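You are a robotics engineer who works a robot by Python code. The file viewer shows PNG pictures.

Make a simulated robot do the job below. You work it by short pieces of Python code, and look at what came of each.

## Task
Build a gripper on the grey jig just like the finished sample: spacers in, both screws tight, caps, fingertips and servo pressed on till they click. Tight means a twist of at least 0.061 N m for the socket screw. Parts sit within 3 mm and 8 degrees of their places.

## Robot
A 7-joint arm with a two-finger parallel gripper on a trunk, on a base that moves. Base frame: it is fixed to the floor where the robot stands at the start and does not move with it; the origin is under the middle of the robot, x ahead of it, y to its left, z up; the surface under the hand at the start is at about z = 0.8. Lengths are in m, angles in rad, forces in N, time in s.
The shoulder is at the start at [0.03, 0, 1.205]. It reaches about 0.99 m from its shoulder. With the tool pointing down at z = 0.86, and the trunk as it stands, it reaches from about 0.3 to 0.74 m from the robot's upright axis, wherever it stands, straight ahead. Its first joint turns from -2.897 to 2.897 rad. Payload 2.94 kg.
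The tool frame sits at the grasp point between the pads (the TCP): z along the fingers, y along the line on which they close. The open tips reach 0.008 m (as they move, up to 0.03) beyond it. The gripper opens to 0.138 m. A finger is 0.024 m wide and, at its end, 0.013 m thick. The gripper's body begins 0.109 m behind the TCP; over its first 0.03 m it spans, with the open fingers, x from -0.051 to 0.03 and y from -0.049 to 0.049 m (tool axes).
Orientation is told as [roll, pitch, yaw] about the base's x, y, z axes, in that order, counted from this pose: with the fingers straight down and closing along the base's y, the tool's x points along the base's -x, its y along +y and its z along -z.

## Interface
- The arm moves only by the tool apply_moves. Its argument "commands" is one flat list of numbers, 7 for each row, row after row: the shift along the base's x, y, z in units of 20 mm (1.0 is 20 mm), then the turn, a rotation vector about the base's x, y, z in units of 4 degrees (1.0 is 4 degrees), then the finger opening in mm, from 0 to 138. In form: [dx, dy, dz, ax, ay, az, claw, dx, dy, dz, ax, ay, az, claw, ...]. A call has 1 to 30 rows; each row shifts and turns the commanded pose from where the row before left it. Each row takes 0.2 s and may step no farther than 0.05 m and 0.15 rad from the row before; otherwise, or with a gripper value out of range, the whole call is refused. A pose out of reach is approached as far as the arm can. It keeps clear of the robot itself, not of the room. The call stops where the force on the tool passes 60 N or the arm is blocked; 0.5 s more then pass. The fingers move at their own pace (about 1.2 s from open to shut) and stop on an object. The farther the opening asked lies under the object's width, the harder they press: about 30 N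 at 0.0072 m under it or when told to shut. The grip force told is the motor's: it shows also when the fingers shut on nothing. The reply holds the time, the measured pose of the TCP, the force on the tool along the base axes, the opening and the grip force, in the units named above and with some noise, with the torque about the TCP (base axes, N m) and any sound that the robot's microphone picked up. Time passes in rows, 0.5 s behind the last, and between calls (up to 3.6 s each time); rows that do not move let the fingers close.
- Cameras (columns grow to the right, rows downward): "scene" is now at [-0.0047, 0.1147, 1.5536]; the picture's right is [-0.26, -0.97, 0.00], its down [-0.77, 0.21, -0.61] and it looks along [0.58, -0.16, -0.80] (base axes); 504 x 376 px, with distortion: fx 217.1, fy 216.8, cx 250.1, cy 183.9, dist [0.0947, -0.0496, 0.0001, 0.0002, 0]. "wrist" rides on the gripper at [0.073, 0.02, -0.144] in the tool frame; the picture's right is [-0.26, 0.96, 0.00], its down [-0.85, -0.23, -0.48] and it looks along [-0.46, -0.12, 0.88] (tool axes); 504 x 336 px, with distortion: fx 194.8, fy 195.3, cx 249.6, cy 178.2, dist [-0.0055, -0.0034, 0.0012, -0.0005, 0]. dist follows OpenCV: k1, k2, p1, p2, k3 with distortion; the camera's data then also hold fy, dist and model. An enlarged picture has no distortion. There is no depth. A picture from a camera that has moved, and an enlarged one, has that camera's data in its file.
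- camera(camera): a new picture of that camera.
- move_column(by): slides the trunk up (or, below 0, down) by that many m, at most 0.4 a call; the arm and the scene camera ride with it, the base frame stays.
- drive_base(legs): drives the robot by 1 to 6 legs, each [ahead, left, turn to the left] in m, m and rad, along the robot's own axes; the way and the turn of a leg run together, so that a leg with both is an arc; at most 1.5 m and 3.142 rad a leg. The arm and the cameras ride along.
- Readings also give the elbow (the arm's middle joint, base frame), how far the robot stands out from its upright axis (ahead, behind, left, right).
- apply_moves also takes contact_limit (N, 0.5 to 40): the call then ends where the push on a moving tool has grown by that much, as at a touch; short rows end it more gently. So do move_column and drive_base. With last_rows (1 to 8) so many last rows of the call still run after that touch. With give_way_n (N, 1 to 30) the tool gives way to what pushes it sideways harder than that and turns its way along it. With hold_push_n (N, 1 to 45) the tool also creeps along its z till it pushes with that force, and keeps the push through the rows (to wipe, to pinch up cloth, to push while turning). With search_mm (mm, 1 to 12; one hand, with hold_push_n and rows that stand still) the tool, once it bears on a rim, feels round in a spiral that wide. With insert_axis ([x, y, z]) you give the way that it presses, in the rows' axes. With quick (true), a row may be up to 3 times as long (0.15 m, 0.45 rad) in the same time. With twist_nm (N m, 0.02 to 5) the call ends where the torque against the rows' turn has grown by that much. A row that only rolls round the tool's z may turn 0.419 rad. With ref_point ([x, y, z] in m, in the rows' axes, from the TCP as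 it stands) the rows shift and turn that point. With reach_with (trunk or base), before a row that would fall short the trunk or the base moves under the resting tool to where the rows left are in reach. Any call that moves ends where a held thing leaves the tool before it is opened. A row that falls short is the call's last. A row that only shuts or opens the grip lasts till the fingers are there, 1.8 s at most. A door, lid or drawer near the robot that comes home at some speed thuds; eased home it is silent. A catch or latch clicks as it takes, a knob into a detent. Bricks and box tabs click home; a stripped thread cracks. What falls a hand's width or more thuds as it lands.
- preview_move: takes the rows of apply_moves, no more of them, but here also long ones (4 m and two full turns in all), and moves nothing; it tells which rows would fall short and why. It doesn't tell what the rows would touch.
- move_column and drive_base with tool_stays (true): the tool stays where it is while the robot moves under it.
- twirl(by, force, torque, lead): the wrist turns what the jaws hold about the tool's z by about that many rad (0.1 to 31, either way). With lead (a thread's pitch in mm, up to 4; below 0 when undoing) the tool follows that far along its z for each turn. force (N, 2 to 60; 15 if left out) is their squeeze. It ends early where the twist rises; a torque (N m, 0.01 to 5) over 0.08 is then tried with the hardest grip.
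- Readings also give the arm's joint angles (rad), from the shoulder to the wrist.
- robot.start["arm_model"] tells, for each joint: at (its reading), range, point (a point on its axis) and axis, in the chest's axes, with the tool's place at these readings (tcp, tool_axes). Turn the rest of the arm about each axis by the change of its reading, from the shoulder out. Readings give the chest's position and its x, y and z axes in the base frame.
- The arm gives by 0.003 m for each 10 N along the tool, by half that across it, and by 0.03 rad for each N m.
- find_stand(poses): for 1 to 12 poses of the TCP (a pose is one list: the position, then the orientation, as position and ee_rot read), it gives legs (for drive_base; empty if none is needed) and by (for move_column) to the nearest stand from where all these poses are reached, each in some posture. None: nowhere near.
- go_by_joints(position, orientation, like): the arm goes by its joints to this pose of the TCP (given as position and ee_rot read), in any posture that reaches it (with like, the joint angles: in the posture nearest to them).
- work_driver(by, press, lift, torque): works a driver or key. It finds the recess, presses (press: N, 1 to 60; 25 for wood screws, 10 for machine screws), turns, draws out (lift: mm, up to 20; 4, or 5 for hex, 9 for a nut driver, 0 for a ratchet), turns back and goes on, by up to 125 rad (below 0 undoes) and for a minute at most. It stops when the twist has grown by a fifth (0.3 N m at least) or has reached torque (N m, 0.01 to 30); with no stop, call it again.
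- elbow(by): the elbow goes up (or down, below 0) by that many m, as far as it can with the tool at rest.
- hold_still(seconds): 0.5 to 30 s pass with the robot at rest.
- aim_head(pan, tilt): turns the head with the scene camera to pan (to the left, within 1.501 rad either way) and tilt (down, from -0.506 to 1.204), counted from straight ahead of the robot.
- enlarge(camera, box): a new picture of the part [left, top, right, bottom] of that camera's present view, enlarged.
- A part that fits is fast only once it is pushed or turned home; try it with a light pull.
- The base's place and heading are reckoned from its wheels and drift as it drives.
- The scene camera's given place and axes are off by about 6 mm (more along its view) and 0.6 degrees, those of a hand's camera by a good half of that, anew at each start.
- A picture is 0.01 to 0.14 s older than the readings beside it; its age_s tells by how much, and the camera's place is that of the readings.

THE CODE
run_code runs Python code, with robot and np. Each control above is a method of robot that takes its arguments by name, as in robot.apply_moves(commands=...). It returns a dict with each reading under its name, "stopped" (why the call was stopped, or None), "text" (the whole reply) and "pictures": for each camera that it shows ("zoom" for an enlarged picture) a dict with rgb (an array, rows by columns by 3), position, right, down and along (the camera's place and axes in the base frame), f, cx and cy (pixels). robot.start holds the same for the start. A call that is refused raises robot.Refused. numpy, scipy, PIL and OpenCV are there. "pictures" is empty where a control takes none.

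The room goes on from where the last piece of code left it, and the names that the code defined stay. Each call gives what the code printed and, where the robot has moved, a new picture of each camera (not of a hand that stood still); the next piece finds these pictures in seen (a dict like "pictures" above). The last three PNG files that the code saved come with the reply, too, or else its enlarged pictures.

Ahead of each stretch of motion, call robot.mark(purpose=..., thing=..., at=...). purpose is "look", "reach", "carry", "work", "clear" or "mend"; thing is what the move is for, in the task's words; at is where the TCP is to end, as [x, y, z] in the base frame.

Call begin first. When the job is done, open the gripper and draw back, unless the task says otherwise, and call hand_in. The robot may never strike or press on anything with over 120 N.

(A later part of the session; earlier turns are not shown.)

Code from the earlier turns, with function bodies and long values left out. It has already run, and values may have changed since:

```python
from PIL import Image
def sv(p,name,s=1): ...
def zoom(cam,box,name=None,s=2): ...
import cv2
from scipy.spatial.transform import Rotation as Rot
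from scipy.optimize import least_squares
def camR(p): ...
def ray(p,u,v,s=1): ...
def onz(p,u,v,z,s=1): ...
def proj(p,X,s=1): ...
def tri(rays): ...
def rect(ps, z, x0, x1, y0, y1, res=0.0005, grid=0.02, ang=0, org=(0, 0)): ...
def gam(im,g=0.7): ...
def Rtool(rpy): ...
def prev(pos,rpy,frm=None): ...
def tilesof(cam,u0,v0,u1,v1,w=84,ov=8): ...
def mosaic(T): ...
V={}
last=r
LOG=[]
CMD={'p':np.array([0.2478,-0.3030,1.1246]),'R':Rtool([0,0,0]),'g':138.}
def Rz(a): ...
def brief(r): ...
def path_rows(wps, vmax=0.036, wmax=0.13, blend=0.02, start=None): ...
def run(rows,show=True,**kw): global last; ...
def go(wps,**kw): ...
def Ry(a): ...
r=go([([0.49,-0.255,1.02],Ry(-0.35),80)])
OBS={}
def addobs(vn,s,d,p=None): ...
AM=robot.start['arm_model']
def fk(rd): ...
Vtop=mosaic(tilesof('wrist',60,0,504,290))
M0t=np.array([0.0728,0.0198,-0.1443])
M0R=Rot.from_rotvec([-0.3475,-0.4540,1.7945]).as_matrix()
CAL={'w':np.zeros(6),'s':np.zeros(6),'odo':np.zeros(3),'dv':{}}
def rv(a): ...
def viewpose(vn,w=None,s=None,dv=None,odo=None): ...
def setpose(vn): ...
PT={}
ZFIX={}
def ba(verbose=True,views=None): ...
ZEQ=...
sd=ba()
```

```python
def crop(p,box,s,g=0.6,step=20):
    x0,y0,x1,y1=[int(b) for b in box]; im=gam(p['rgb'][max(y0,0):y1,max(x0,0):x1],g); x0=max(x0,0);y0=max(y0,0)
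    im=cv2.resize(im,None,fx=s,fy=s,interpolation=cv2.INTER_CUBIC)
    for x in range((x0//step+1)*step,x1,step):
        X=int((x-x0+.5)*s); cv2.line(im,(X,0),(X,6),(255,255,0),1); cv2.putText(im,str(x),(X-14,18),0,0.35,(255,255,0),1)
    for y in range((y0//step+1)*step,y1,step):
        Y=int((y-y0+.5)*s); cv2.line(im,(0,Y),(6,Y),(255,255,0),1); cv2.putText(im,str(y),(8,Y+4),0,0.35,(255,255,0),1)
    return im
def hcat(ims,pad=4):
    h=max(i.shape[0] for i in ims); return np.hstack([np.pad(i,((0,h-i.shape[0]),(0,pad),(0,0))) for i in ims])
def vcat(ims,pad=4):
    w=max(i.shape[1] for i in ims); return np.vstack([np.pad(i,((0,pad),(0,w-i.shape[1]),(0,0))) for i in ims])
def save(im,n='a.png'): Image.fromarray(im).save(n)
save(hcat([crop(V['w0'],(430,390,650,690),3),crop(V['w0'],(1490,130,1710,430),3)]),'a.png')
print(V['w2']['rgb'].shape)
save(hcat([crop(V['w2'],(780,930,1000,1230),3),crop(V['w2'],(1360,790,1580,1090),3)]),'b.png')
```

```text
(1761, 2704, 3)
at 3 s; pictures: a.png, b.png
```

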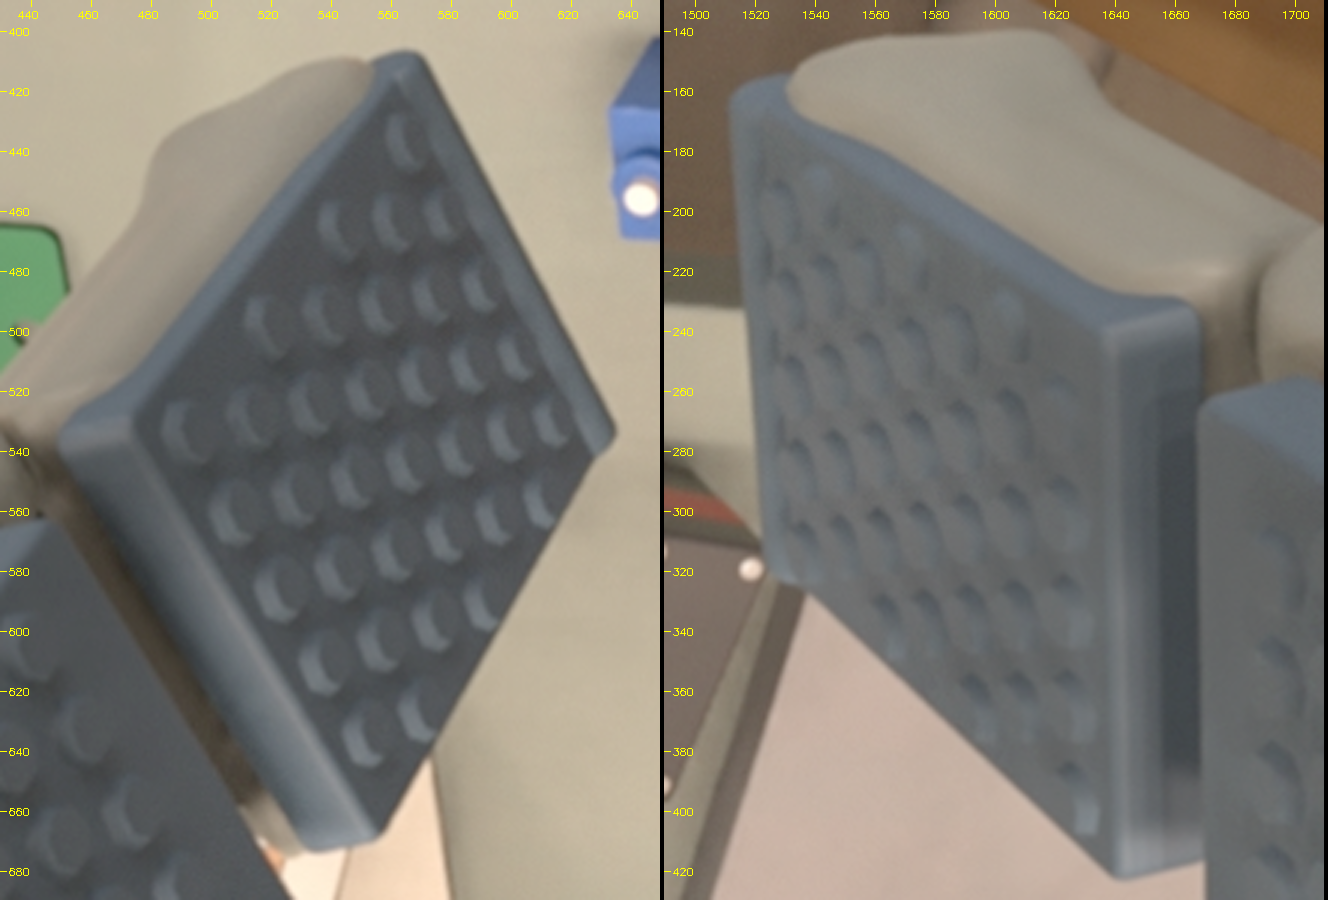

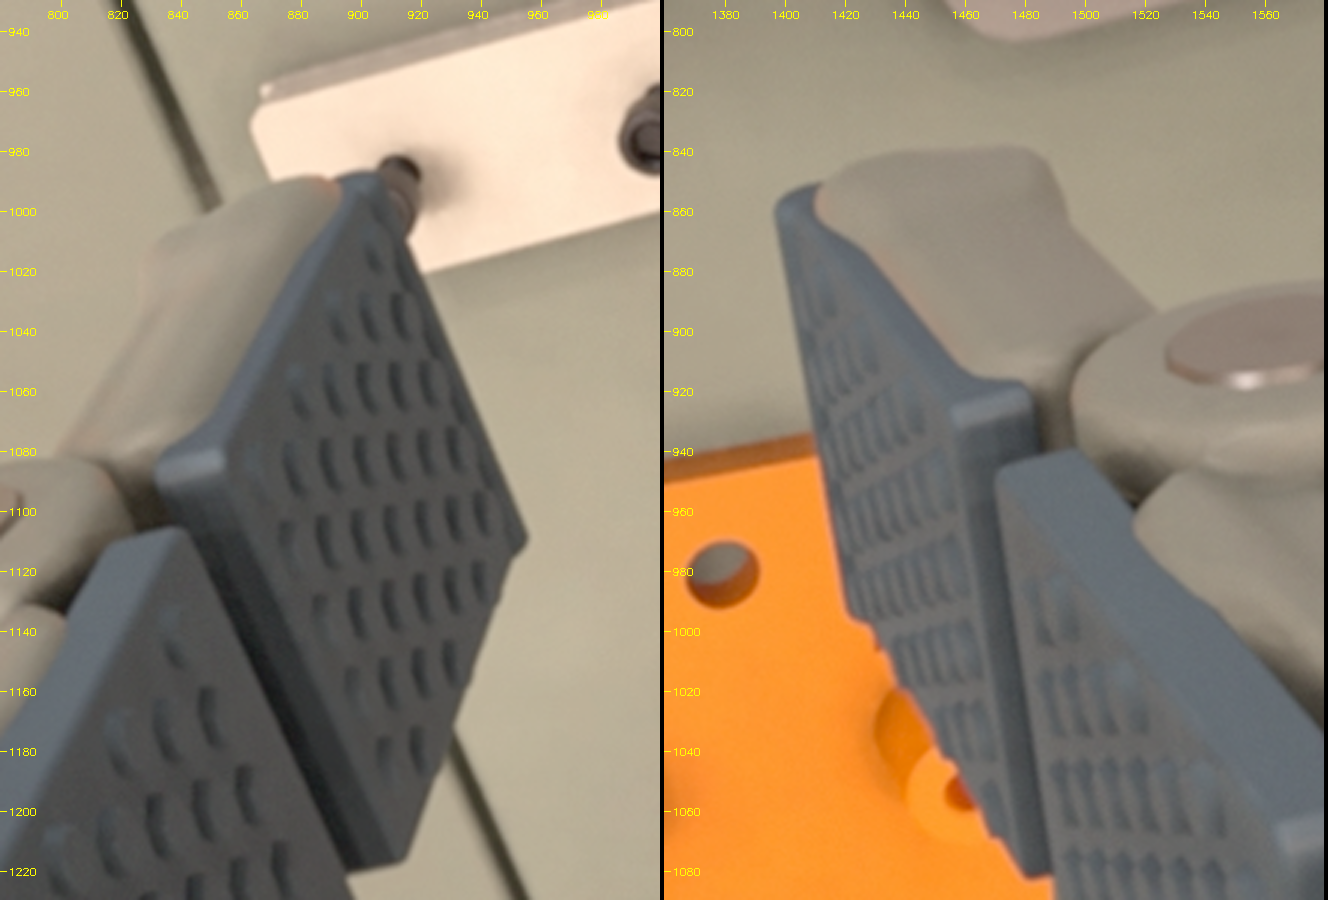

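```python
PADS=[]
def nrm(p,uv): return (np.array(uv,float)-[p['cx'],p['cy']])/p['f']
PADS.append((0.1382,nrm(V['w0'],[(570,405),(636.5,535),(473,525),(558,668),(1511,158),(1524,324),(1636,236),(1640,424)])))
PADS.append((0.0797,nrm(V['w2'],[(906,986),(956.5,1110),(854,1080),(916,1217),(1396,854),(1421,996),(1455,921),(1480,1083)])))
def padres(w,q):
    a,L,d1,d2=q[:4]; out=[]
    o=M0t+w[:3]; Rc=M0R@rv(w[3:])
    for i,(g,O) in enumerate(PADS):
        z=q[4+i]; P=[]
        for sg in(-1,1): P+=[(a,sg*(g/2+d1),z),(-a,sg*(g/2+d1),z),(a,sg*(g/2+d2),z-L),(-a,sg*(g/2+d2),z-L)]
        c=(np.array(P)-o)@Rc; e=((c[:,:2]/c[:,2:]-O)*1150/2.0).ravel(); out.append(e[~np.isnan(e)])
    return np.concatenate(out+[[(q[4]-0.008)/0.0007,d1/0.0007,d2/0.001]])
f=lambda x: np.r_[padres(x[:6],x[6:]),x[:3]/0.0035,x[3:6]/0.006]
S=least_squares(f,np.r_[np.zeros(6),0.012,0.028,0,0,0.008,0.02],x_scale=0.001)
print(S.x*1000); print(np.sqrt(np.diag(np.linalg.inv(S.jac.T@S.jac)))*1000); print(S.fun.round(1))
PADQ=S.x[6:].copy()
```

```text
[-1.2324 -3.2599  0.4893  0.0963 -5.5488  4.5758 12.1586 31.3309  0.1102  1.7158  7.9804 26.3577]
[0.6675 0.7033 1.1535 4.6637 3.8215 1.2567 0.0972 0.455  0.3094 0.292  0.6874 0.7977]
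[-0.6  0.1  0.2  0.1 -0.4 -0.2  0.6  0.5  0.5  1.1 -0.1 -1.6 -0.2  0.1 -0.1 -0.4 -0.1 -0.7  0.4  0.4 -0.4 -1.6  0.3  0.2 -0.3  0.4 -0.3 -0.1  0.2
  1.   0.3  0.5 -0.   0.2  1.7 -0.4 -0.9  0.1  0.  -0.9  0.8]
at 3 s; pictures: none, as the robot has not moved
```

```python
import inspect
from scipy.ndimage import map_coordinates, gaussian_filter
def ba(verbose=True,views=None):
    global PADQ
    vs=[v for v in OBS if views is None or v in views]
    names=sorted({k for v in vs for k in OBS[v] if sum(k in OBS[u] for u in vs)>=2 or any(k in g for g in ZEQ) and k in PT})
    for k in names:
        if k not in PT:
            rs=[]
            for v in vs:
                if k in OBS[v]:
                    o,Rc=viewpose(v); d=Rc@np.r_[OBS[v][k][:2],1]; rs.append((o,d/np.linalg.norm(d)))
            PT[k]=tri(rs)[0]
    while len(PADQ)<4+len(PADS): PADQ=np.r_[PADQ,0.028]
    ix={k:i for i,k in enumerate(names)}; nv=len(vs); b0=15+6*nv; b=b0+len(PADQ)
    x0=np.r_[CAL['w'],CAL['s'],CAL['odo'],np.concatenate([CAL['dv'].get(v,np.zeros(6)) for v in vs]),PADQ,np.concatenate([PT[k] for k in names])]
    D=[(np.array([ix[k] for k in OBS[v] if k in ix],int),np.array([OBS[v][k] for k in OBS[v] if k in ix]).reshape(-1,3)) for v in vs]
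    ze=[[ix[k] for k in g if k in ix] for g in ZEQ]; ze=[g for g in ze if len(g)>1]
    cache={}
    def res(x,det=False):
        X=x[b:].reshape(-1,3); out=[]; dd={}
        for i,v in enumerate(vs):
            key=(v,x[:15].tobytes(),x[15+6*i:21+6*i].tobytes())
            if key not in cache: cache[key]=viewpose(v,x[:6],x[6:12],x[15+6*i:21+6*i],x[12:15])
            o,Rc=cache[key]; I,O=D[i]; c=(X[I]-o)@Rc
            e=(c[:,:2]/c[:,2:]-O[:,:2]); out.append((e/O[:,2:]).ravel())
            if det: dd[v]=(I,e*c[:,2:]*1000,e/O[:,2:])
        if det: return dd
        key=('pad',x[:6].tobytes(),x[b0:b].tobytes())
        if key not in cache: cache[key]=padres(x[:6],x[b0:b])
        out+= [x[:3]/0.0035,x[3:6]/0.006,x[6:9]/0.007,x[9:12]/0.0105,x[12:14]/0.003,x[14:15]/0.003,cache[key],(X-x0[b:].reshape(-1,3)).ravel()/0.05]
        for i,v in enumerate(vs): out+=[x[15+6*i:18+6*i]/(0.0005 if v[0]=='w' else 0.001),x[18+6*i:21+6*i]/0.001]
        for g in ze: out.append((X[g,2]-X[g,2].mean())/0.0001)
        for k,(z,sg) in ZFIX.items():
            if k in ix: out.append([(X[ix[k],2]-z)/sg])
        return np.concatenate(out)
    S=least_squares(res,x0,x_scale=0.001,loss='soft_l1',f_scale=2.0,max_nfev=20); x=S.x
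    CAL['w'],CAL['s'],CAL['odo']=x[:6],x[6:12],x[12:15]; PADQ=x[b0:b]
    for i,v in enumerate(vs): CAL['dv'][v]=x[15+6*i:21+6*i]
    for k in names: PT[k]=x[b+3*ix[k]:b+3*ix[k]+3]
    for v in V: setpose(v)
    cov=np.linalg.inv(S.jac.T@S.jac); sd=np.sqrt(np.diag(cov))
    if verbose:
        print('wrist mount',CAL['w']*1000,'sd',sd[:6]*1000); print('scene',CAL['s']*1000,'odo',CAL['odo']*1000,'pad',PADQ*1000)
        for v,(I,e,en) in res(x,True).items():
            print(v,len(I),'rms mm %.2f'%np.sqrt((e**2).mean()),'dv',np.round(CAL['dv'][v]*1000,2),[ (names[i],np.round(q,1).tolist()) for i,q,n in zip(I,e,en) if np.abs(n).max()>3.5])
    return {k:sd[b+3*ix[k]:b+3*ix[k]+3] for k in names}
def patch(p,X,half,res):
    n=int(half/res); g=np.arange(-n,n+1)*res
    Y,Xg=np.meshgrid(X[1]-g,X[0]-g)
    uv=proj(p,np.stack([Xg,Y,np.full_like(Xg,X[2])],-1)).astype(np.float32)
    return cv2.remap(p['rgb'],uv[...,0],uv[...,1],cv2.INTER_CUBIC),n
def circ(p,X,r0,search=0.002,dr=0.0004,label=''):
    # best level circle of radius about r0 near X (on the plane z of X)
    res=max(0.00008,r0/60); half=r0+search+0.002
    im,n=patch(p,X,half,res); dist=np.linalg.norm(X-p['position']); sg=max(1.0,0.6*dist/p['f']/res)
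    F=gaussian_filter(np.sqrt(im.astype(np.float32)+4),(sg,sg,0)); gy,gx=np.gradient(F,axis=(0,1))
    th=np.linspace(0,2*np.pi,48,endpoint=False); cs,sn=np.cos(th),np.sin(th); cap=0.35/sg
    def score(cx,cy,r,order=1):
        xs=cx[:,None]+r[:,None]*cs; ys=cy[:,None]+r[:,None]*sn; t=0;u=0
        for c in range(3):
            a=map_coordinates(gx[...,c],[ys,xs],order=order,mode='nearest'); b=map_coordinates(gy[...,c],[ys,xs],order=order,mode='nearest')
            t=t+(a*cs+b*sn)**2; u=u+(-a*sn+b*cs)**2
        m=np.maximum(np.sqrt(t)-np.sqrt(u),0); return np.log1p(m/(0.15*cap)).mean(1)
    st=max(1.5,sg*0.8); g=np.arange(-search/res,search/res+.1,st); rr=np.arange((r0-dr)/res,(r0+dr)/res+.1,st) if dr>0 else np.array([r0/res])
    A=np.array(np.meshgrid(g+n,g+n,rr)).reshape(3,-1); b=A[:,score(*A,order=0).argmax()]
    for s_ in(st/2,st/5,st/12):
        g=np.arange(-2,3)*s_; A=np.array(np.meshgrid(g,g,g if dr>0 else [0.])).reshape(3,-1)+b[:,None]; sc_=score(*A); b=A[:,sc_.argmax()]
    C=np.array([X[0]-(b[1]-n)*res,X[1]-(b[0]-n)*res,X[2]]); k=150/im.shape[0]
    vis=cv2.resize(gam(im,0.55),(150,150),interpolation=cv2.INTER_AREA if k<1 else cv2.INTER_CUBIC)
    for t in th[::2]: cv2.circle(vis,(int(round((b[0]+.5+b[2]*np.cos(t))*k-.5)),int(round((b[1]+.5+b[2]*np.sin(t))*k-.5))),0,(0,255,255),-1)
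    cv2.putText(vis,'%s %.2f'%(label,b[2]*res*1000),(2,11),0,0.38,(255,255,255),1)
    return C,b[2]*res,sc_.max(),vis
def montage(L,n=9): return vcat([hcat(L[i:i+n],2) for i in range(0,len(L),n)],2)
def inview(p,X,m=25):
    u,v=proj(p,X); h,w=p['rgb'].shape[:2]; return m<u<w-m and m<v<h-m and (X-p['position'])@p['along']>0
def putobs(vn,k,C,sig=0.7):
    p=V[vn]; OBS.setdefault(vn,{})[k]=np.r_[nrm(p,proj(p,C)),sig/p['f']]
sd=ba()
for k in PT: print(k,PT[k],sd[k]*1000)
save(gam(rect([V['w2']],0.82,0.36,0.76,-0.42,0.12,res=0.0004,grid=0.05)))
```

```text
wrist mount [-1.46   -2.9794  0.098   1.7515 -7.4471  4.331 ] sd [0.5221 0.5114 1.0427 2.9593 2.743  1.2284]
scene [-1.8227  0.7972 -5.1654  7.0597 -7.0288 -6.6081] odo [-0. -0.  0.] pad [12.158  31.4817  0.2041  1.7755  7.9377 26.4286]
s1 35 rms mm 0.40 dv [-0.06  0.05  0.07 -0.   -0.06  0.08] []
w2 30 rms mm 0.14 dv [-0.16 -0.04  0.07 -0.06  0.15 -0.13] []
w1 21 rms mm 0.32 dv [ 0.14  0.04 -0.04  0.03 -0.04  0.07] []
A_h [ 0.5293 -0.2677  0.8091] [1.4073 1.1179 2.7962]
A_p [ 0.5281 -0.2217  0.8225] [1.2152 0.9874 2.3833]
B_h [ 0.7167 -0.1312  0.8091] [2.4074 1.4333 2.7975]
B_p [ 0.7401 -0.0914  0.8225] [2.272  1.5618 2.3844]
FB_1 [ 0.3419 -0.2953  0.8082] [1.3603 1.1073 2.7991]
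FB_2 [ 0.343  -0.2628  0.8082] [1.3617 1.075  2.7989]
FB_3 [ 0.3258 -0.222   0.8082] [1.3141 1.0722 2.7986]
b_bL [ 0.6243 -0.2284  0.8276] [2.382  1.3195 2.8822]
b_bR [ 0.6068 -0.2682  0.8276] [1.8252 1.1144 2.8816]
b_gL [ 0.651  -0.2472  0.8328] [2.5165 1.2105 3.5528]
b_gR [ 0.6382 -0.2755  0.8328] [2.411  1.3165 3.553 ]
b_h1 [ 0.595  -0.2392  0.809 ] [1.7317 1.0995 2.9666]
b_h2 [ 0.6617 -0.2687  0.809 ] [2.1506 1.2221 2.9673]
b_lL [ 0.6774 -0.2633  0.8328] [2.7576 1.3078 3.553 ]
b_lR [ 0.6684 -0.2856  0.8328] [2.6842 1.407  3.5532]
br_l1 [ 0.4577 -0.2445  0.8082] [1.0624 0.9482 1.9264]
br_l2 [ 0.4345 -0.2406  0.8082] [1.0353 0.9257 1.926 ]
br_s1 [ 0.4566 -0.3103  0.8082] [1.0719 1.0152 1.9263]
br_s2 [ 0.4135 -0.3025  0.8082] [1.0297 0.9627 1.9257]
f_h [0.6333 0.0602 0.8185] [1.8659 2.2374 2.7133]
g1 [ 0.4891 -0.2004  0.8091] [1.1494 0.9932 2.4751]
g2 [ 0.641  -0.0703  0.8091] [1.7898 1.5521 2.4763]
j_FL [ 0.5917 -0.063   0.8107] [1.5443 1.5254 2.5405]
j_FR [ 0.5511 -0.1759  0.8107] [1.3606 1.0848 2.5408]
j_kL [ 0.5517 -0.0865  0.8312] [1.3641 1.4031 2.5156]
j_kR [ 0.5351 -0.1318  0.8312] [1.287  1.1756 2.5161]
j_pFR [ 0.4917 -0.1404  0.8166] [1.1987 1.1747 3.0553]
key_h [ 0.6261 -0.3827  0.8384] [2.3102 1.7016 3.2558]
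r2 [ 0.6855 -0.0911  0.8134] [2.6503 1.6268 3.4899]
s_h [0.4544 0.1858 0.8185] [1.8458 2.7058 3.2008]
sp1 [ 0.6434 -0.3287  0.8104] [4.675  2.8591 7.3134]
w_h [ 0.6584 -0.1434  0.8088] [2.0283 1.3175 2.8129]
w_p [ 0.6136 -0.1515  0.8225] [1.5709 1.2084 2.3844]
y_h [ 0.5774 -0.3553  0.8088] [1.6099 1.4013 2.8125]
y_p [ 0.6011 -0.3157  0.8225] [1.5728 1.2208 2.3841]
at 3 s; pictures: a.png
```

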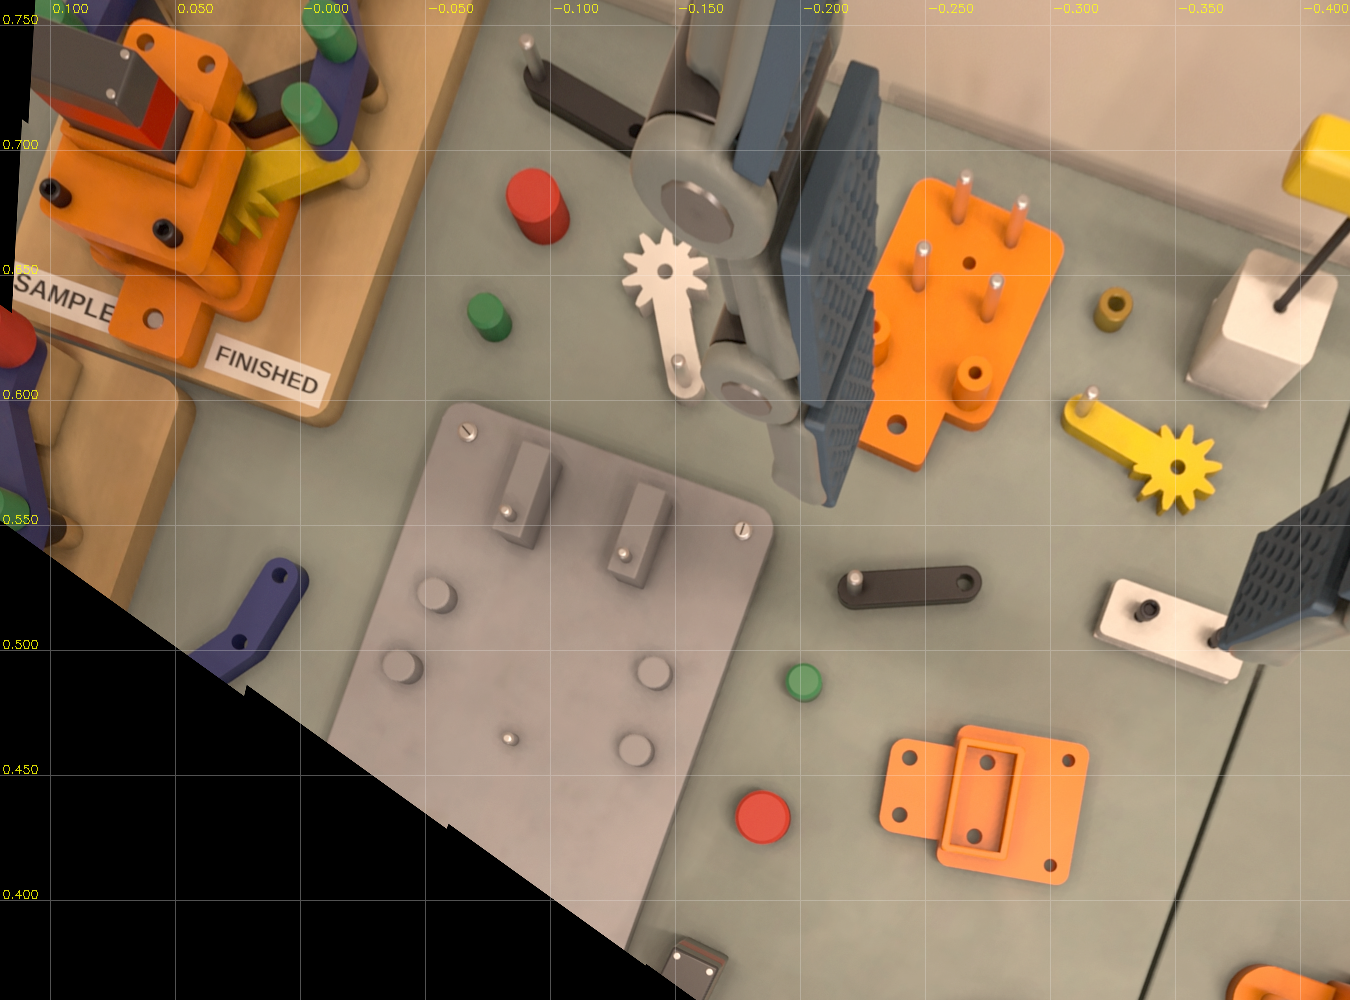

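```python
ex=dict(j_NL=(640,779,.811),j_NR=(911,801,.811),j_pFL=(685,540,.817),j_pNL=(674,595,.817),j_pNR=(888,612,.817),g3=(790,238,.811),g4=(269,210,.811),r1=(1010,637,.815),sp2=(229,341,.81),sp3=(252,263,.81),sp4=(230,389,.81),FA_1=(545,562,.808),FA_2=(524,617,.808),FA_3=(459,678,.808),br_g1=(1168,564,.808))
for k,(u,v,z) in ex.items(): PT[k]=onz(V['s1'],u,v,z,1.4)
RAD=dict(br_s1=2.6,br_s2=2.6,br_l1=3.1,br_l2=3.1,b_h1=4.0,b_h2=2.7,b_bL=2.4,b_bR=2.4,y_h=3.1,w_h=3.1,A_h=3.1,B_h=3.1,FB_1=3.1,FB_2=3.1,FB_3=2.7,FA_1=3.1,FA_2=3.1,FA_3=2.7,j_FL=3.7,j_FR=3.7,j_NL=3.7,j_NR=3.7,j_pFR=6.2,j_pFL=6.2,j_pNR=6.2,j_pNL=6.2,sp1=3.2,sp2=3.2,sp3=3.2,sp4=3.2,s_h=4.0,f_h=4.0,g1=6.5,g2=6.5,g3=6.5,g4=6.5,r1=10.3,r2=10.3)
FIT={}
def fitall(vn,names=None,search=0.002,dr=0.0005):
    L=[]; FIT[vn]={}
    for k in names or RAD:
        if inview(V[vn],PT[k]):
            C,r,s,vis=circ(V[vn],PT[k],RAD[k]/1000,search,dr,k); FIT[vn][k]=(C,r,s); cv2.putText(vis,'%.2f'%s,(2,146),0,0.4,(255,255,255),1); L.append(vis)
    return montage(L)
save(fitall('s1'),'a.png'); save(fitall('w2'),'b.png'); save(fitall('w1'),'c.png')
```

```text
at 3 s; pictures: a.png, b.png, c.png
```

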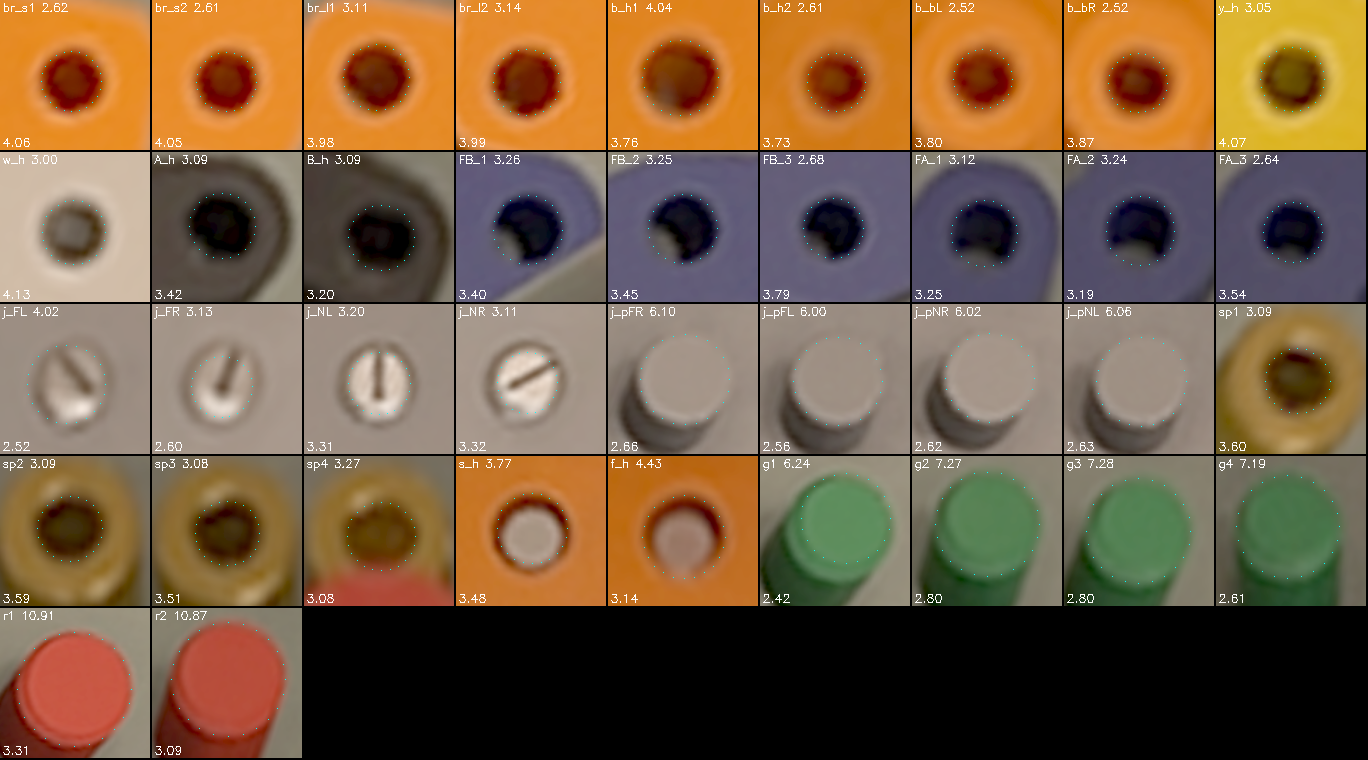

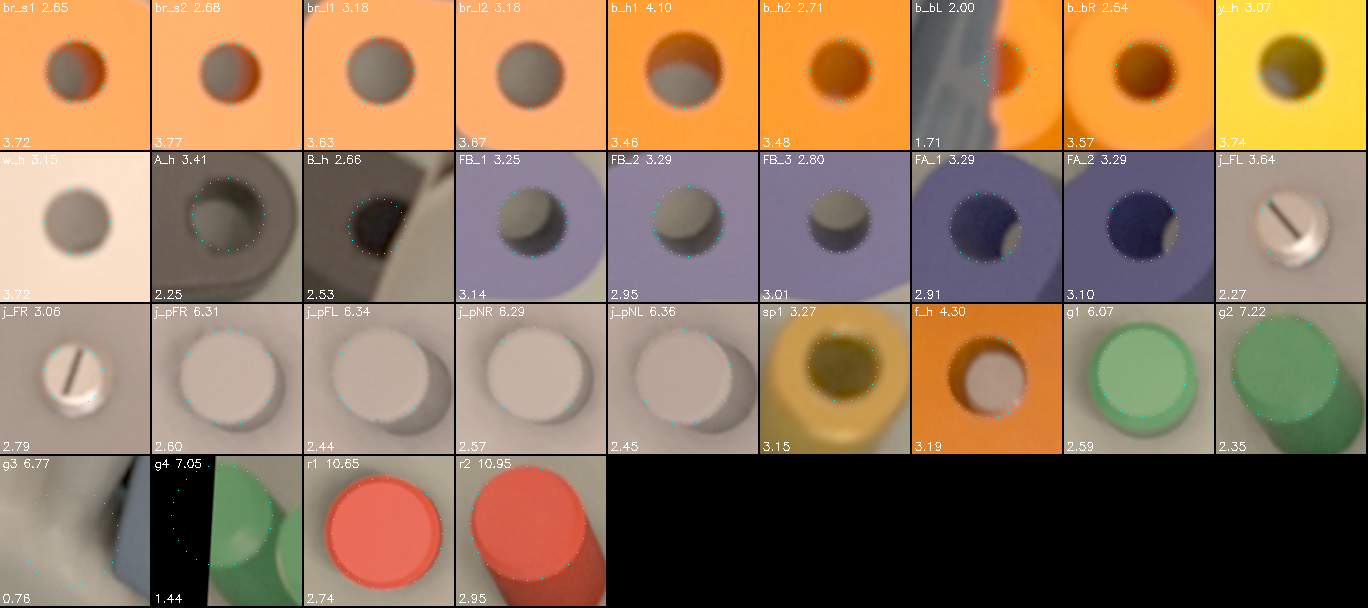

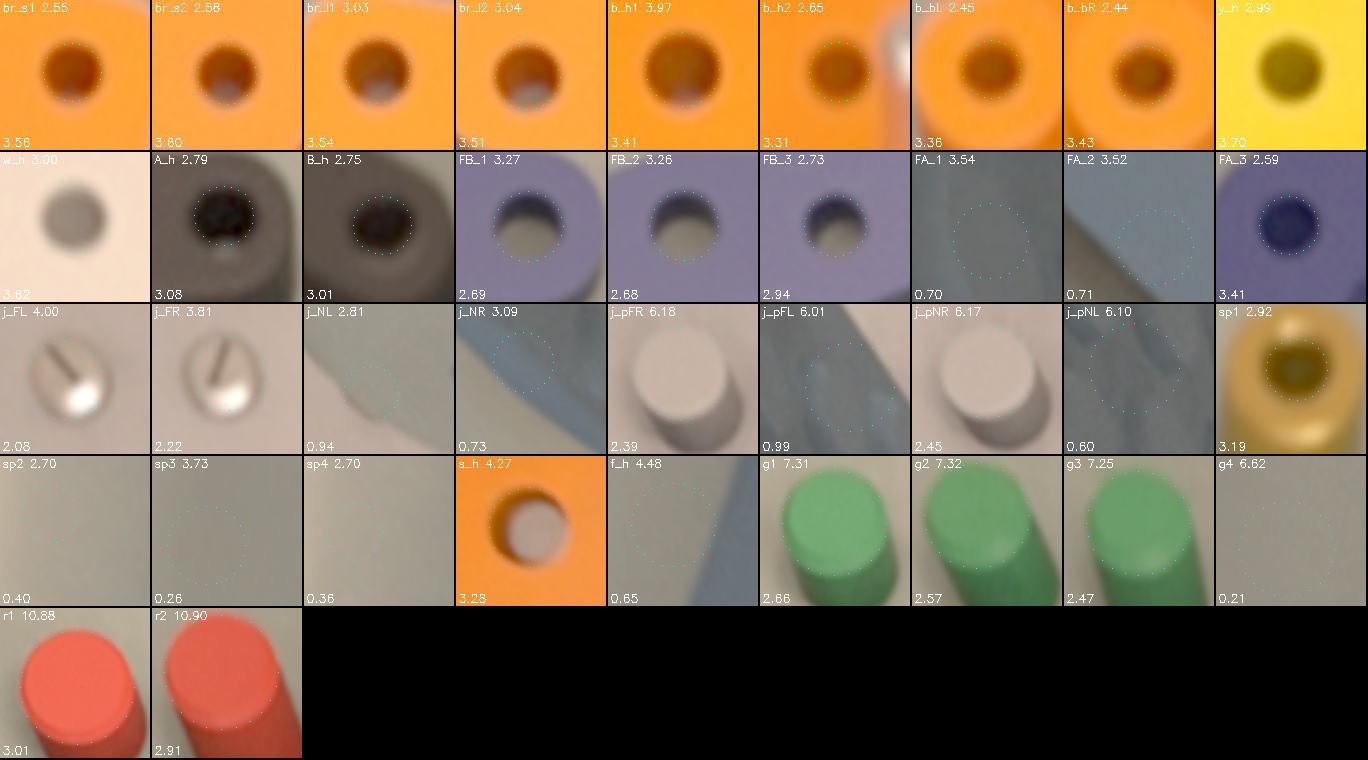

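```python
for k in ('g1','g2','g3','g4'): RAD[k]=7.3
for k in ('r1','r2'): RAD[k]=11.0
for k in ('FB_1','FB_2','FA_1','FA_2'): RAD[k]=3.25
for k in ('j_FL','j_FR','j_NL','j_NR'): RAD[k]=3.5
def accept(vn,bad=(),thr=2.2):
    for k,(C,r,s) in FIT[vn].items():
        if k in bad or s<thr:
            if k in bad: OBS.get(vn,{}).pop(k,None)
            continue
        sig=0.6
        if k[0] in 'gr' or k.startswith(('j_F','j_N','sp','s_h','f_h','A_h','B_h')): sig=1.2
        putobs(vn,k,C,sig)
for vn,bad in dict(s1=['sp4x'],w2=['B_h','b_bL','g3','g4'],w1=[]).items():
    fitall(vn,dr=0.0003); accept(vn,bad)
sd=ba()
save(fitall('s0',search=0.003,dr=0.0003),'a.png'); save(fitall('w0',search=0.003,dr=0.0003),'b.png')
```

```text
wrist mount [-1.5367 -2.8398  0.2529  1.7973 -8.2999  4.5035] sd [0.4487 0.342  1.0029 2.1872 1.6986 1.1376]
scene [-1.208   0.8846 -6.3005  7.6082 -8.1838 -6.2449] odo [0. 0. 0.] pad [12.1493 31.4669  0.18    1.7524  8.0212 26.499 ]
s1 49 rms mm 0.31 dv [-0.08  0.05  0.08  0.   -0.07  0.09] []
w2 38 rms mm 0.09 dv [-0.06  0.08  0.06 -0.1  -0.   -0.46] []
w1 30 rms mm 0.18 dv [ 0.08 -0.1  -0.08  0.04  0.14  0.25] []
at 3 s; pictures: a.png, b.png
```

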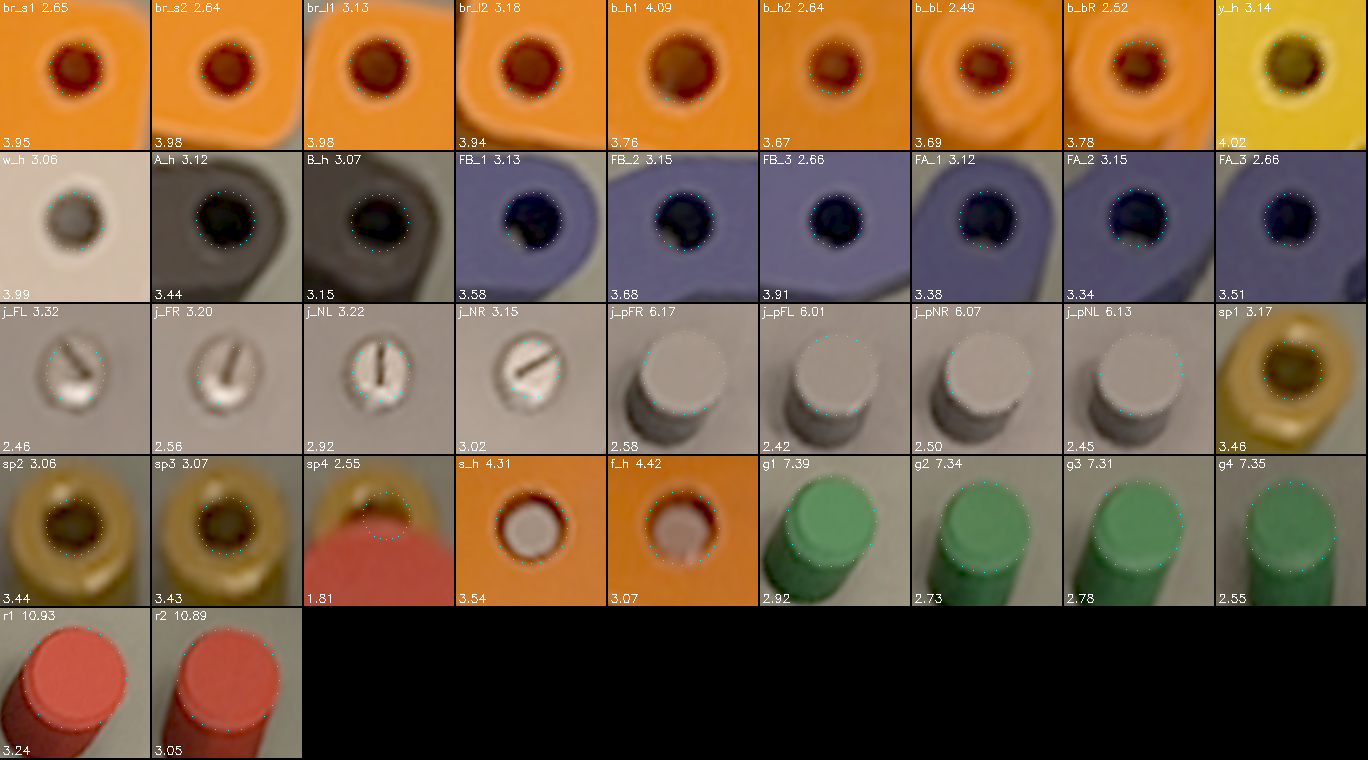

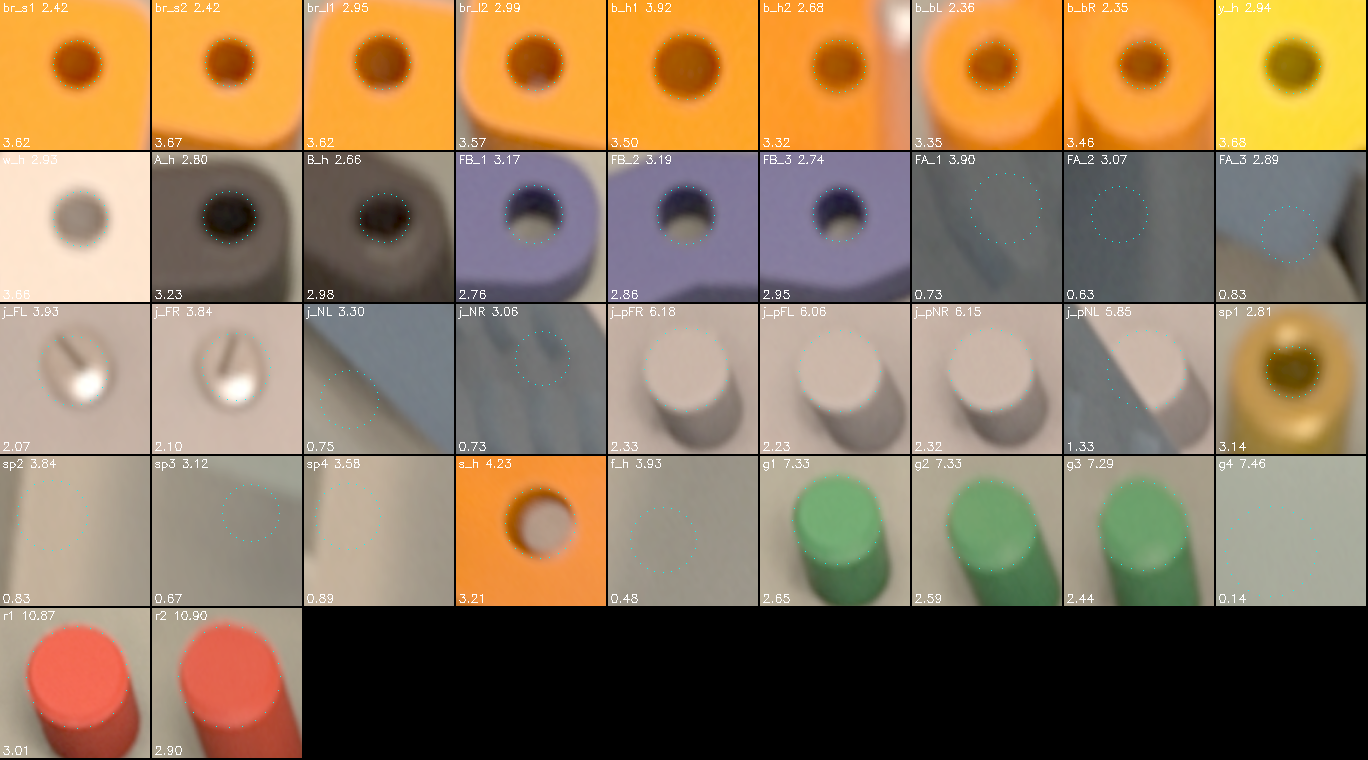

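```python
accept('s0');accept('w0')
sd=ba()
for k in sorted(PT): print(k,PT[k],(sd[k]*1000).round(1) if k in sd else '')
d=(PT['j_pFL']-PT['j_pFR'])+(PT['j_pNL']-PT['j_pNR'])+(PT['j_FL']-PT['j_FR'])+(PT['j_NL']-PT['j_NR'])
TH=np.arctan2(-d[0],d[1]); print('jig yaw',TH)
d=(PT['j_FL']+PT['j_FR']-PT['j_NL']-PT['j_NR']); print(np.arctan2(d[1],d[0]))
ORG=np.array([0.396,-0.062])
def J(P): P=np.array(P,float); return np.r_[(Rz(-TH)[:2,:2]@(P[:2]-ORG)),P[2:]]
def Jw(u,v,z): return np.r_[ORG+Rz(TH)[:2,:2]@[u,v],z]
save(gam(rect([V['s1']],0.80,-0.06,0.42,-0.30,0.36,res=0.0005,grid=0.02,ang=TH,org=ORG)),'a.png')
```

```text
wrist mount [-1.5106 -2.7829  0.3289  1.3932 -8.5471  4.4528] sd [0.4202 0.2923 0.987  1.7557 1.4141 1.1132]
scene [-0.6613  1.0564 -5.2147  8.1914 -8.3568 -6.1394] odo [-1.353   0.2588 -0.0191] pad [12.1478 31.4355  0.1622  1.7446  8.0199 26.4794]
s1 49 rms mm 0.30 dv [-0.36  0.12  0.23  0.01  0.08  0.13] []
w2 38 rms mm 0.11 dv [-0.06  0.03 -0.01 -0.23  0.03 -0.51] []
w1 30 rms mm 0.18 dv [ 0.19 -0.07 -0.21 -0.01  0.28  0.16] []
s0 37 rms mm 0.14 dv [ 0.28 -0.09 -0.16 -0.   -0.16 -0.05] []
w0 25 rms mm 0.09 dv [-0.11  0.03  0.21  0.15 -0.14  0.19] []
A_h [ 0.5308 -0.268   0.808 ] [1.  0.7 1.6]
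A_p [ 0.5284 -0.222   0.8217] [1.1 0.8 1.9]
B_h [ 0.7174 -0.132   0.808 ] [1.6 1.  1.6]
B_p [ 0.7408 -0.0917  0.8217] [2.  1.2 1.9]
FA_1 [0.5341 0.016  0.8071] [1.  1.  1.4]
FA_2 [0.5065 0.0327 0.8071] [1.  1.1 1.4]
FA_3 [0.482  0.0696 0.8071] [1.  1.1 1.4]
FB_1 [ 0.3422 -0.2956  0.8071] [0.7 0.5 1.4]
FB_2 [ 0.3435 -0.2634  0.8071] [0.7 0.5 1.4]
FB_3 [ 0.3262 -0.2224  0.8071] [0.7 0.5 1.4]
b_bL [ 0.6262 -0.2292  0.8256] [1.2 0.7 1.5]
b_bR [ 0.6081 -0.2692  0.8256] [1.1 0.7 1.5]
b_gL [ 0.6513 -0.2475  0.8323] [2.2 1.  2.9]
b_gR [ 0.6386 -0.2758  0.8323] [2.1 1.1 2.9]
b_h1 [ 0.5962 -0.2397  0.8078] [1.1 0.7 1.5]
b_h2 [ 0.6629 -0.2697  0.8078] [1.3 0.7 1.5]
b_lL [ 0.6778 -0.2637  0.8323] [2.4 1.1 2.9]
b_lR [ 0.6688 -0.286   0.8323] [2.3 1.2 2.9]
br_g1 [ 0.4559 -0.2767  0.808 ] 
br_l1 [ 0.4583 -0.2449  0.8074] [0.8 0.6 1.4]
br_l2 [ 0.4346 -0.2407  0.8074] [0.7 0.6 1.4]
br_s1 [ 0.457  -0.3107  0.8074] [0.8 0.6 1.4]
br_s2 [ 0.4136 -0.3031  0.8074] [0.7 0.6 1.4]
f_h [0.6341 0.0599 0.8176] [1.3 1.3 1.6]
g1 [ 0.4887 -0.2012  0.8103] [0.9 0.7 1.5]
g2 [ 0.6416 -0.0704  0.8103] [1.3 0.9 1.5]
g3 [ 0.7066 -0.1671  0.8103] [1.5 0.9 1.5]
g4 [0.8025 0.111  0.8103] [2.  1.5 1.5]
j_FL [ 0.5922 -0.0632  0.8096] [1.2 0.9 1.6]
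j_FR [ 0.5519 -0.1761  0.8096] [1.  0.7 1.6]
j_NL [0.4098 0.0023 0.8096] [1.  1.1 1.6]
j_NR [ 0.3694 -0.1107  0.8096] [0.9 0.9 1.6]
j_kL [ 0.5519 -0.0869  0.831 ] [1.3 1.1 2.1]
j_kR [ 0.5354 -0.1321  0.831 ] [1.2 0.9 2.1]
j_pFL [ 0.5238 -0.0523  0.8166] [1.  0.9 1.4]
j_pFR [ 0.4921 -0.1408  0.8166] [0.9 0.7 1.4]
j_pNL [ 0.4949 -0.0382  0.8166] [0.9 0.9 1.4]
j_pNR [ 0.4608 -0.1333  0.8166] [0.8 0.7 1.4]
key_h [ 0.6267 -0.3834  0.8375] [2.2 1.5 2.9]
r1 [ 0.4335 -0.1844  0.8137] [0.8 0.6 1.5]
r2 [ 0.6866 -0.0912  0.8137] [1.4 0.9 1.5]
s_h [0.4553 0.1858 0.8172] [1.2 1.5 1.6]
sp1 [ 0.6449 -0.33    0.8094] [1.5 0.9 1.9]
sp2 [0.7123 0.1461 0.8094] [2.  1.5 1.9]
sp3 [0.7647 0.1257 0.8094] [2.2 1.5 1.9]
sp4 [0.6789 0.1493 0.8094] [2.1 1.6 1.9]
w_h [ 0.6594 -0.1439  0.8079] [1.2 0.8 1.5]
w_p [ 0.6141 -0.1517  0.8217] [1.4 0.9 1.9]
y_h [ 0.5783 -0.356   0.8079] [1.  0.7 1.5]
y_p [ 0.6015 -0.3161  0.8217] [1.4 0.9 1.9]
jig yaw -0.34375521864177305
-0.3445697163684307
at 3 s; pictures: a.png
```

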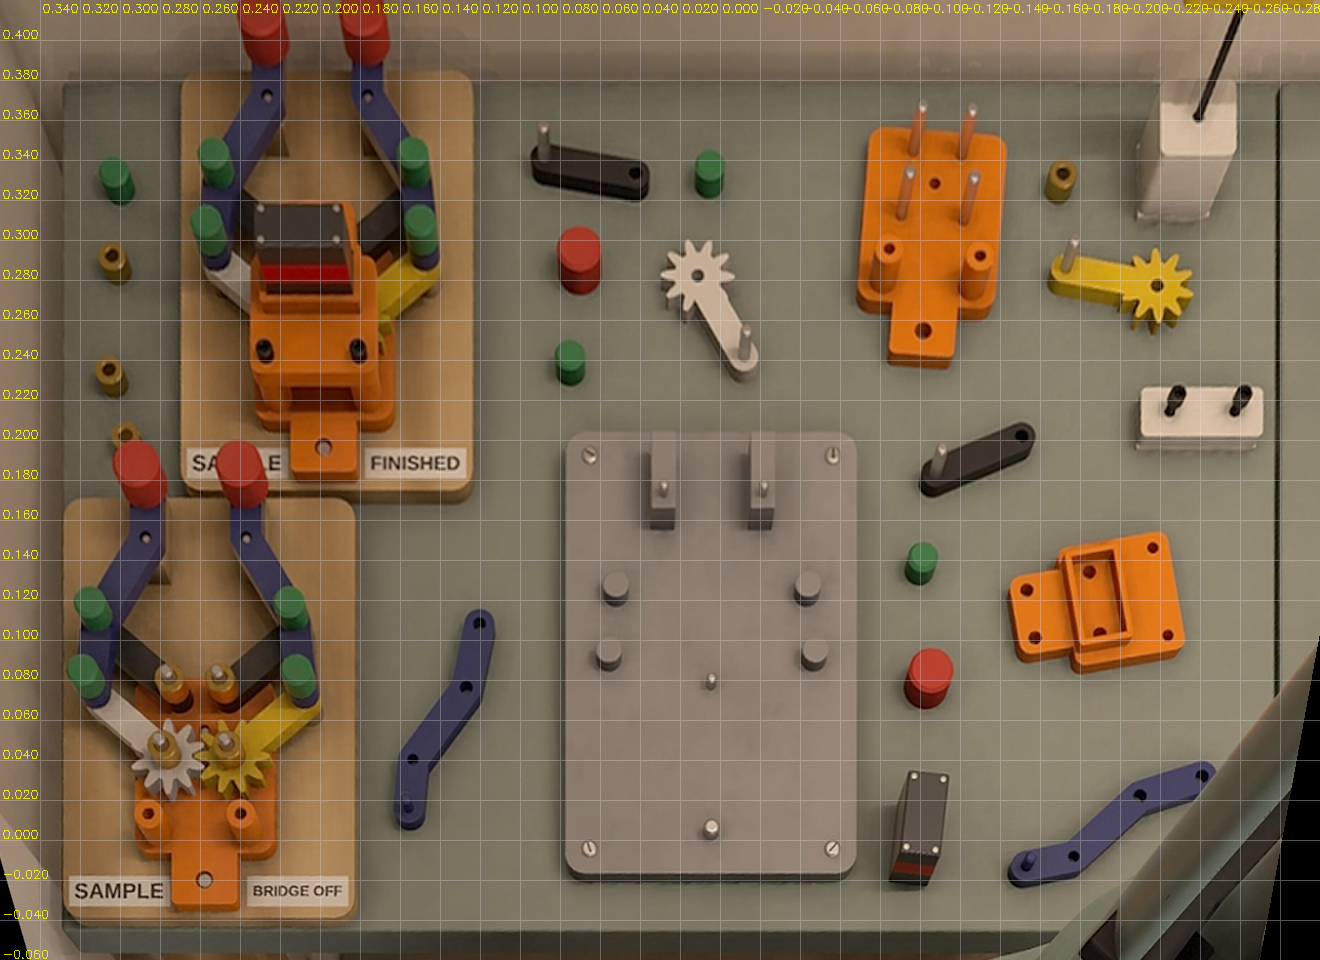

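```python
TH=-0.344
mid=np.mean([PT[k] for k in('j_pFL','j_pFR','j_pNL','j_pNR')],0)
ORG=mid[:2]-Rz(TH)[:2,:2]@[0.1,0]
for k in sorted(PT): print(k,(J(PT[k])*1000).round(1),end='; ')
def look(p,X,half=0.012,size=330,cyl=(),g=0.6,pts=()):
    # crop round X, turned so that world-up is up; draws cylinders (x,y,z0,z1,r)
    X=np.array(X,float); c=proj(p,X); d=np.linalg.norm(X-p['position']); 
    w=(X-p['position'])/d; rgt=np.cross(w,[0,0,1.]); 
    if np.linalg.norm(rgt)<0.05: rgt=np.array([0,-1.,0])-w*(-w[1])
    rgt/=np.linalg.norm(rgt); dn=np.cross(w,rgt); gg=np.linspace(-half,half,size); A,B=np.meshgrid(gg,gg)
    uv=proj(p,X+A[...,None]*rgt+B[...,None]*dn).astype(np.float32); im=gam(cv2.remap(p['rgb'],uv[...,0],uv[...,1],cv2.INTER_CUBIC),g)
    def pr(P):
        q=np.array(P)-p['position']; q=q*(d/(q@w))[...,None]; return np.stack([(q@rgt+half),(q@dn+half)],-1)*(size-1)/(2*half)
    th=np.linspace(0,2*np.pi,36,endpoint=False)
    for (x,y,z0,z1,r) in cyl:
        for z,col in((z0,(0,255,255)),(z1,(255,0,255))):
            for q in pr(np.stack([x+r*np.cos(th),y+r*np.sin(th),np.full(36,z)],-1)): cv2.circle(im,(int(round(q[0])),int(round(q[1]))),0,col,-1)
    for P in pts:
        q=pr(np.array([P],float))[0]; cv2.drawMarker(im,(int(round(q[0])),int(round(q[1]))),(0,255,0),cv2.MARKER_CROSS,7,1)
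    return im
L=[]
for nm,X,r,z0,z1 in [('rear',Jw(-0.001,0,.812),.0035,.8078,.815),('mid',Jw(0.072,0,.812),.002,.8078,.815),('kL',Jw(0.155,.024,.828),.002,.825,.831),('gR',Jw(0.2985,-.1235,.82),.0025,.8078,.832)]:
    if nm=='gR': X=np.r_[PT['b_gR'][:2],.82]
    if nm=='kL': X=np.r_[PT['j_kL'][:2],.828]
    L.append(hcat([look(V[v],X,0.016 if nm=='gR' else 0.009,260,[(X[0],X[1],z0,z1,r)]) for v in('s0','s1','w0','w1','w2')]))
save(vcat(L),'a.png')
save(hcat([crop(V['s1'],(80,0,260,200),4,0.5),crop(V['s0'],(60,0,270,230),3.5,0.5)]),'b.png')
```

```text
A_h [ 195.4 -153.7  808. ]; A_p [ 177.6 -111.2  821.7]; B_h [325.2  37.3 808. ]; B_p [333.6  83.1 821.7]; FA_1 [102.7 114.8 807.1]; FA_2 [ 71.1 121.2 807.1]; FA_3 [ 35.5 147.7 807.1]; FB_1 [  27.1 -243.3  807.1]; FB_2 [  17.4 -212.5  807.1]; FB_3 [ -12.6 -179.8  807.1]; b_bL [272.  -85.  825.6]; b_bR [ 268.5 -128.8  825.6]; b_gL [301.9 -93.8 832.3]; b_gR [ 299.4 -124.7  832.3]; b_h1 [ 247.3 -105.   807.8]; b_h2 [ 320.2 -110.8  807.8]; b_lL [ 332.2 -100.1  832.3]; b_lR [ 331.3 -124.1  832.3]; br_g1 [ 127.8 -187.1  808. ]; br_l1 [ 119.3 -156.4  807.4]; br_l2 [  95.6 -160.4  807.4]; br_s1 [ 140.3 -218.7  807.4]; br_s2 [  96.9 -226.2  807.4]; f_h [182.  189.9 817.6]; g1 [ 133.2 -105.   810.3]; g2 [233.   69.7 810.3]; g3 [326.8   0.6 810.3]; g4 [323.3 294.8 810.3]; j_FL [184.1  59.8 809.6]; j_FR [184.2 -60.  809.6]; j_NL [ -9.7  60.  809.6]; j_NR [ -9.7 -60.  809.6]; j_kL [154.1  24.  831. ]; j_kR [153.8 -24.2 831. ]; j_pFL [116.   47.  816.6]; j_pFR [116.  -47.1 816.6]; j_pNL [ 84.   50.5 816.6]; j_pNR [ 84.  -50.5 816.6]; key_h [ 324.6 -230.   837.5]; r1 [  75.6 -107.8  813.7]; r2 [282.4  65.3 813.7]; s_h [-28.8 248.1 817.2]; sp1 [ 323.7 -173.6  809.4]; sp2 [226.5 297.4 809.4]; sp3 [282.8 295.8 809.4]; sp4 [194.  289.1 809.4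]; w_h [274.6   6.5 807.9]; w_p [234.6 -16.1 821.7]; y_h [ 269.8 -220.5  807.9]; y_p [ 278.1 -175.2  821.7];
at 3 s; pictures: a.png, b.png
```

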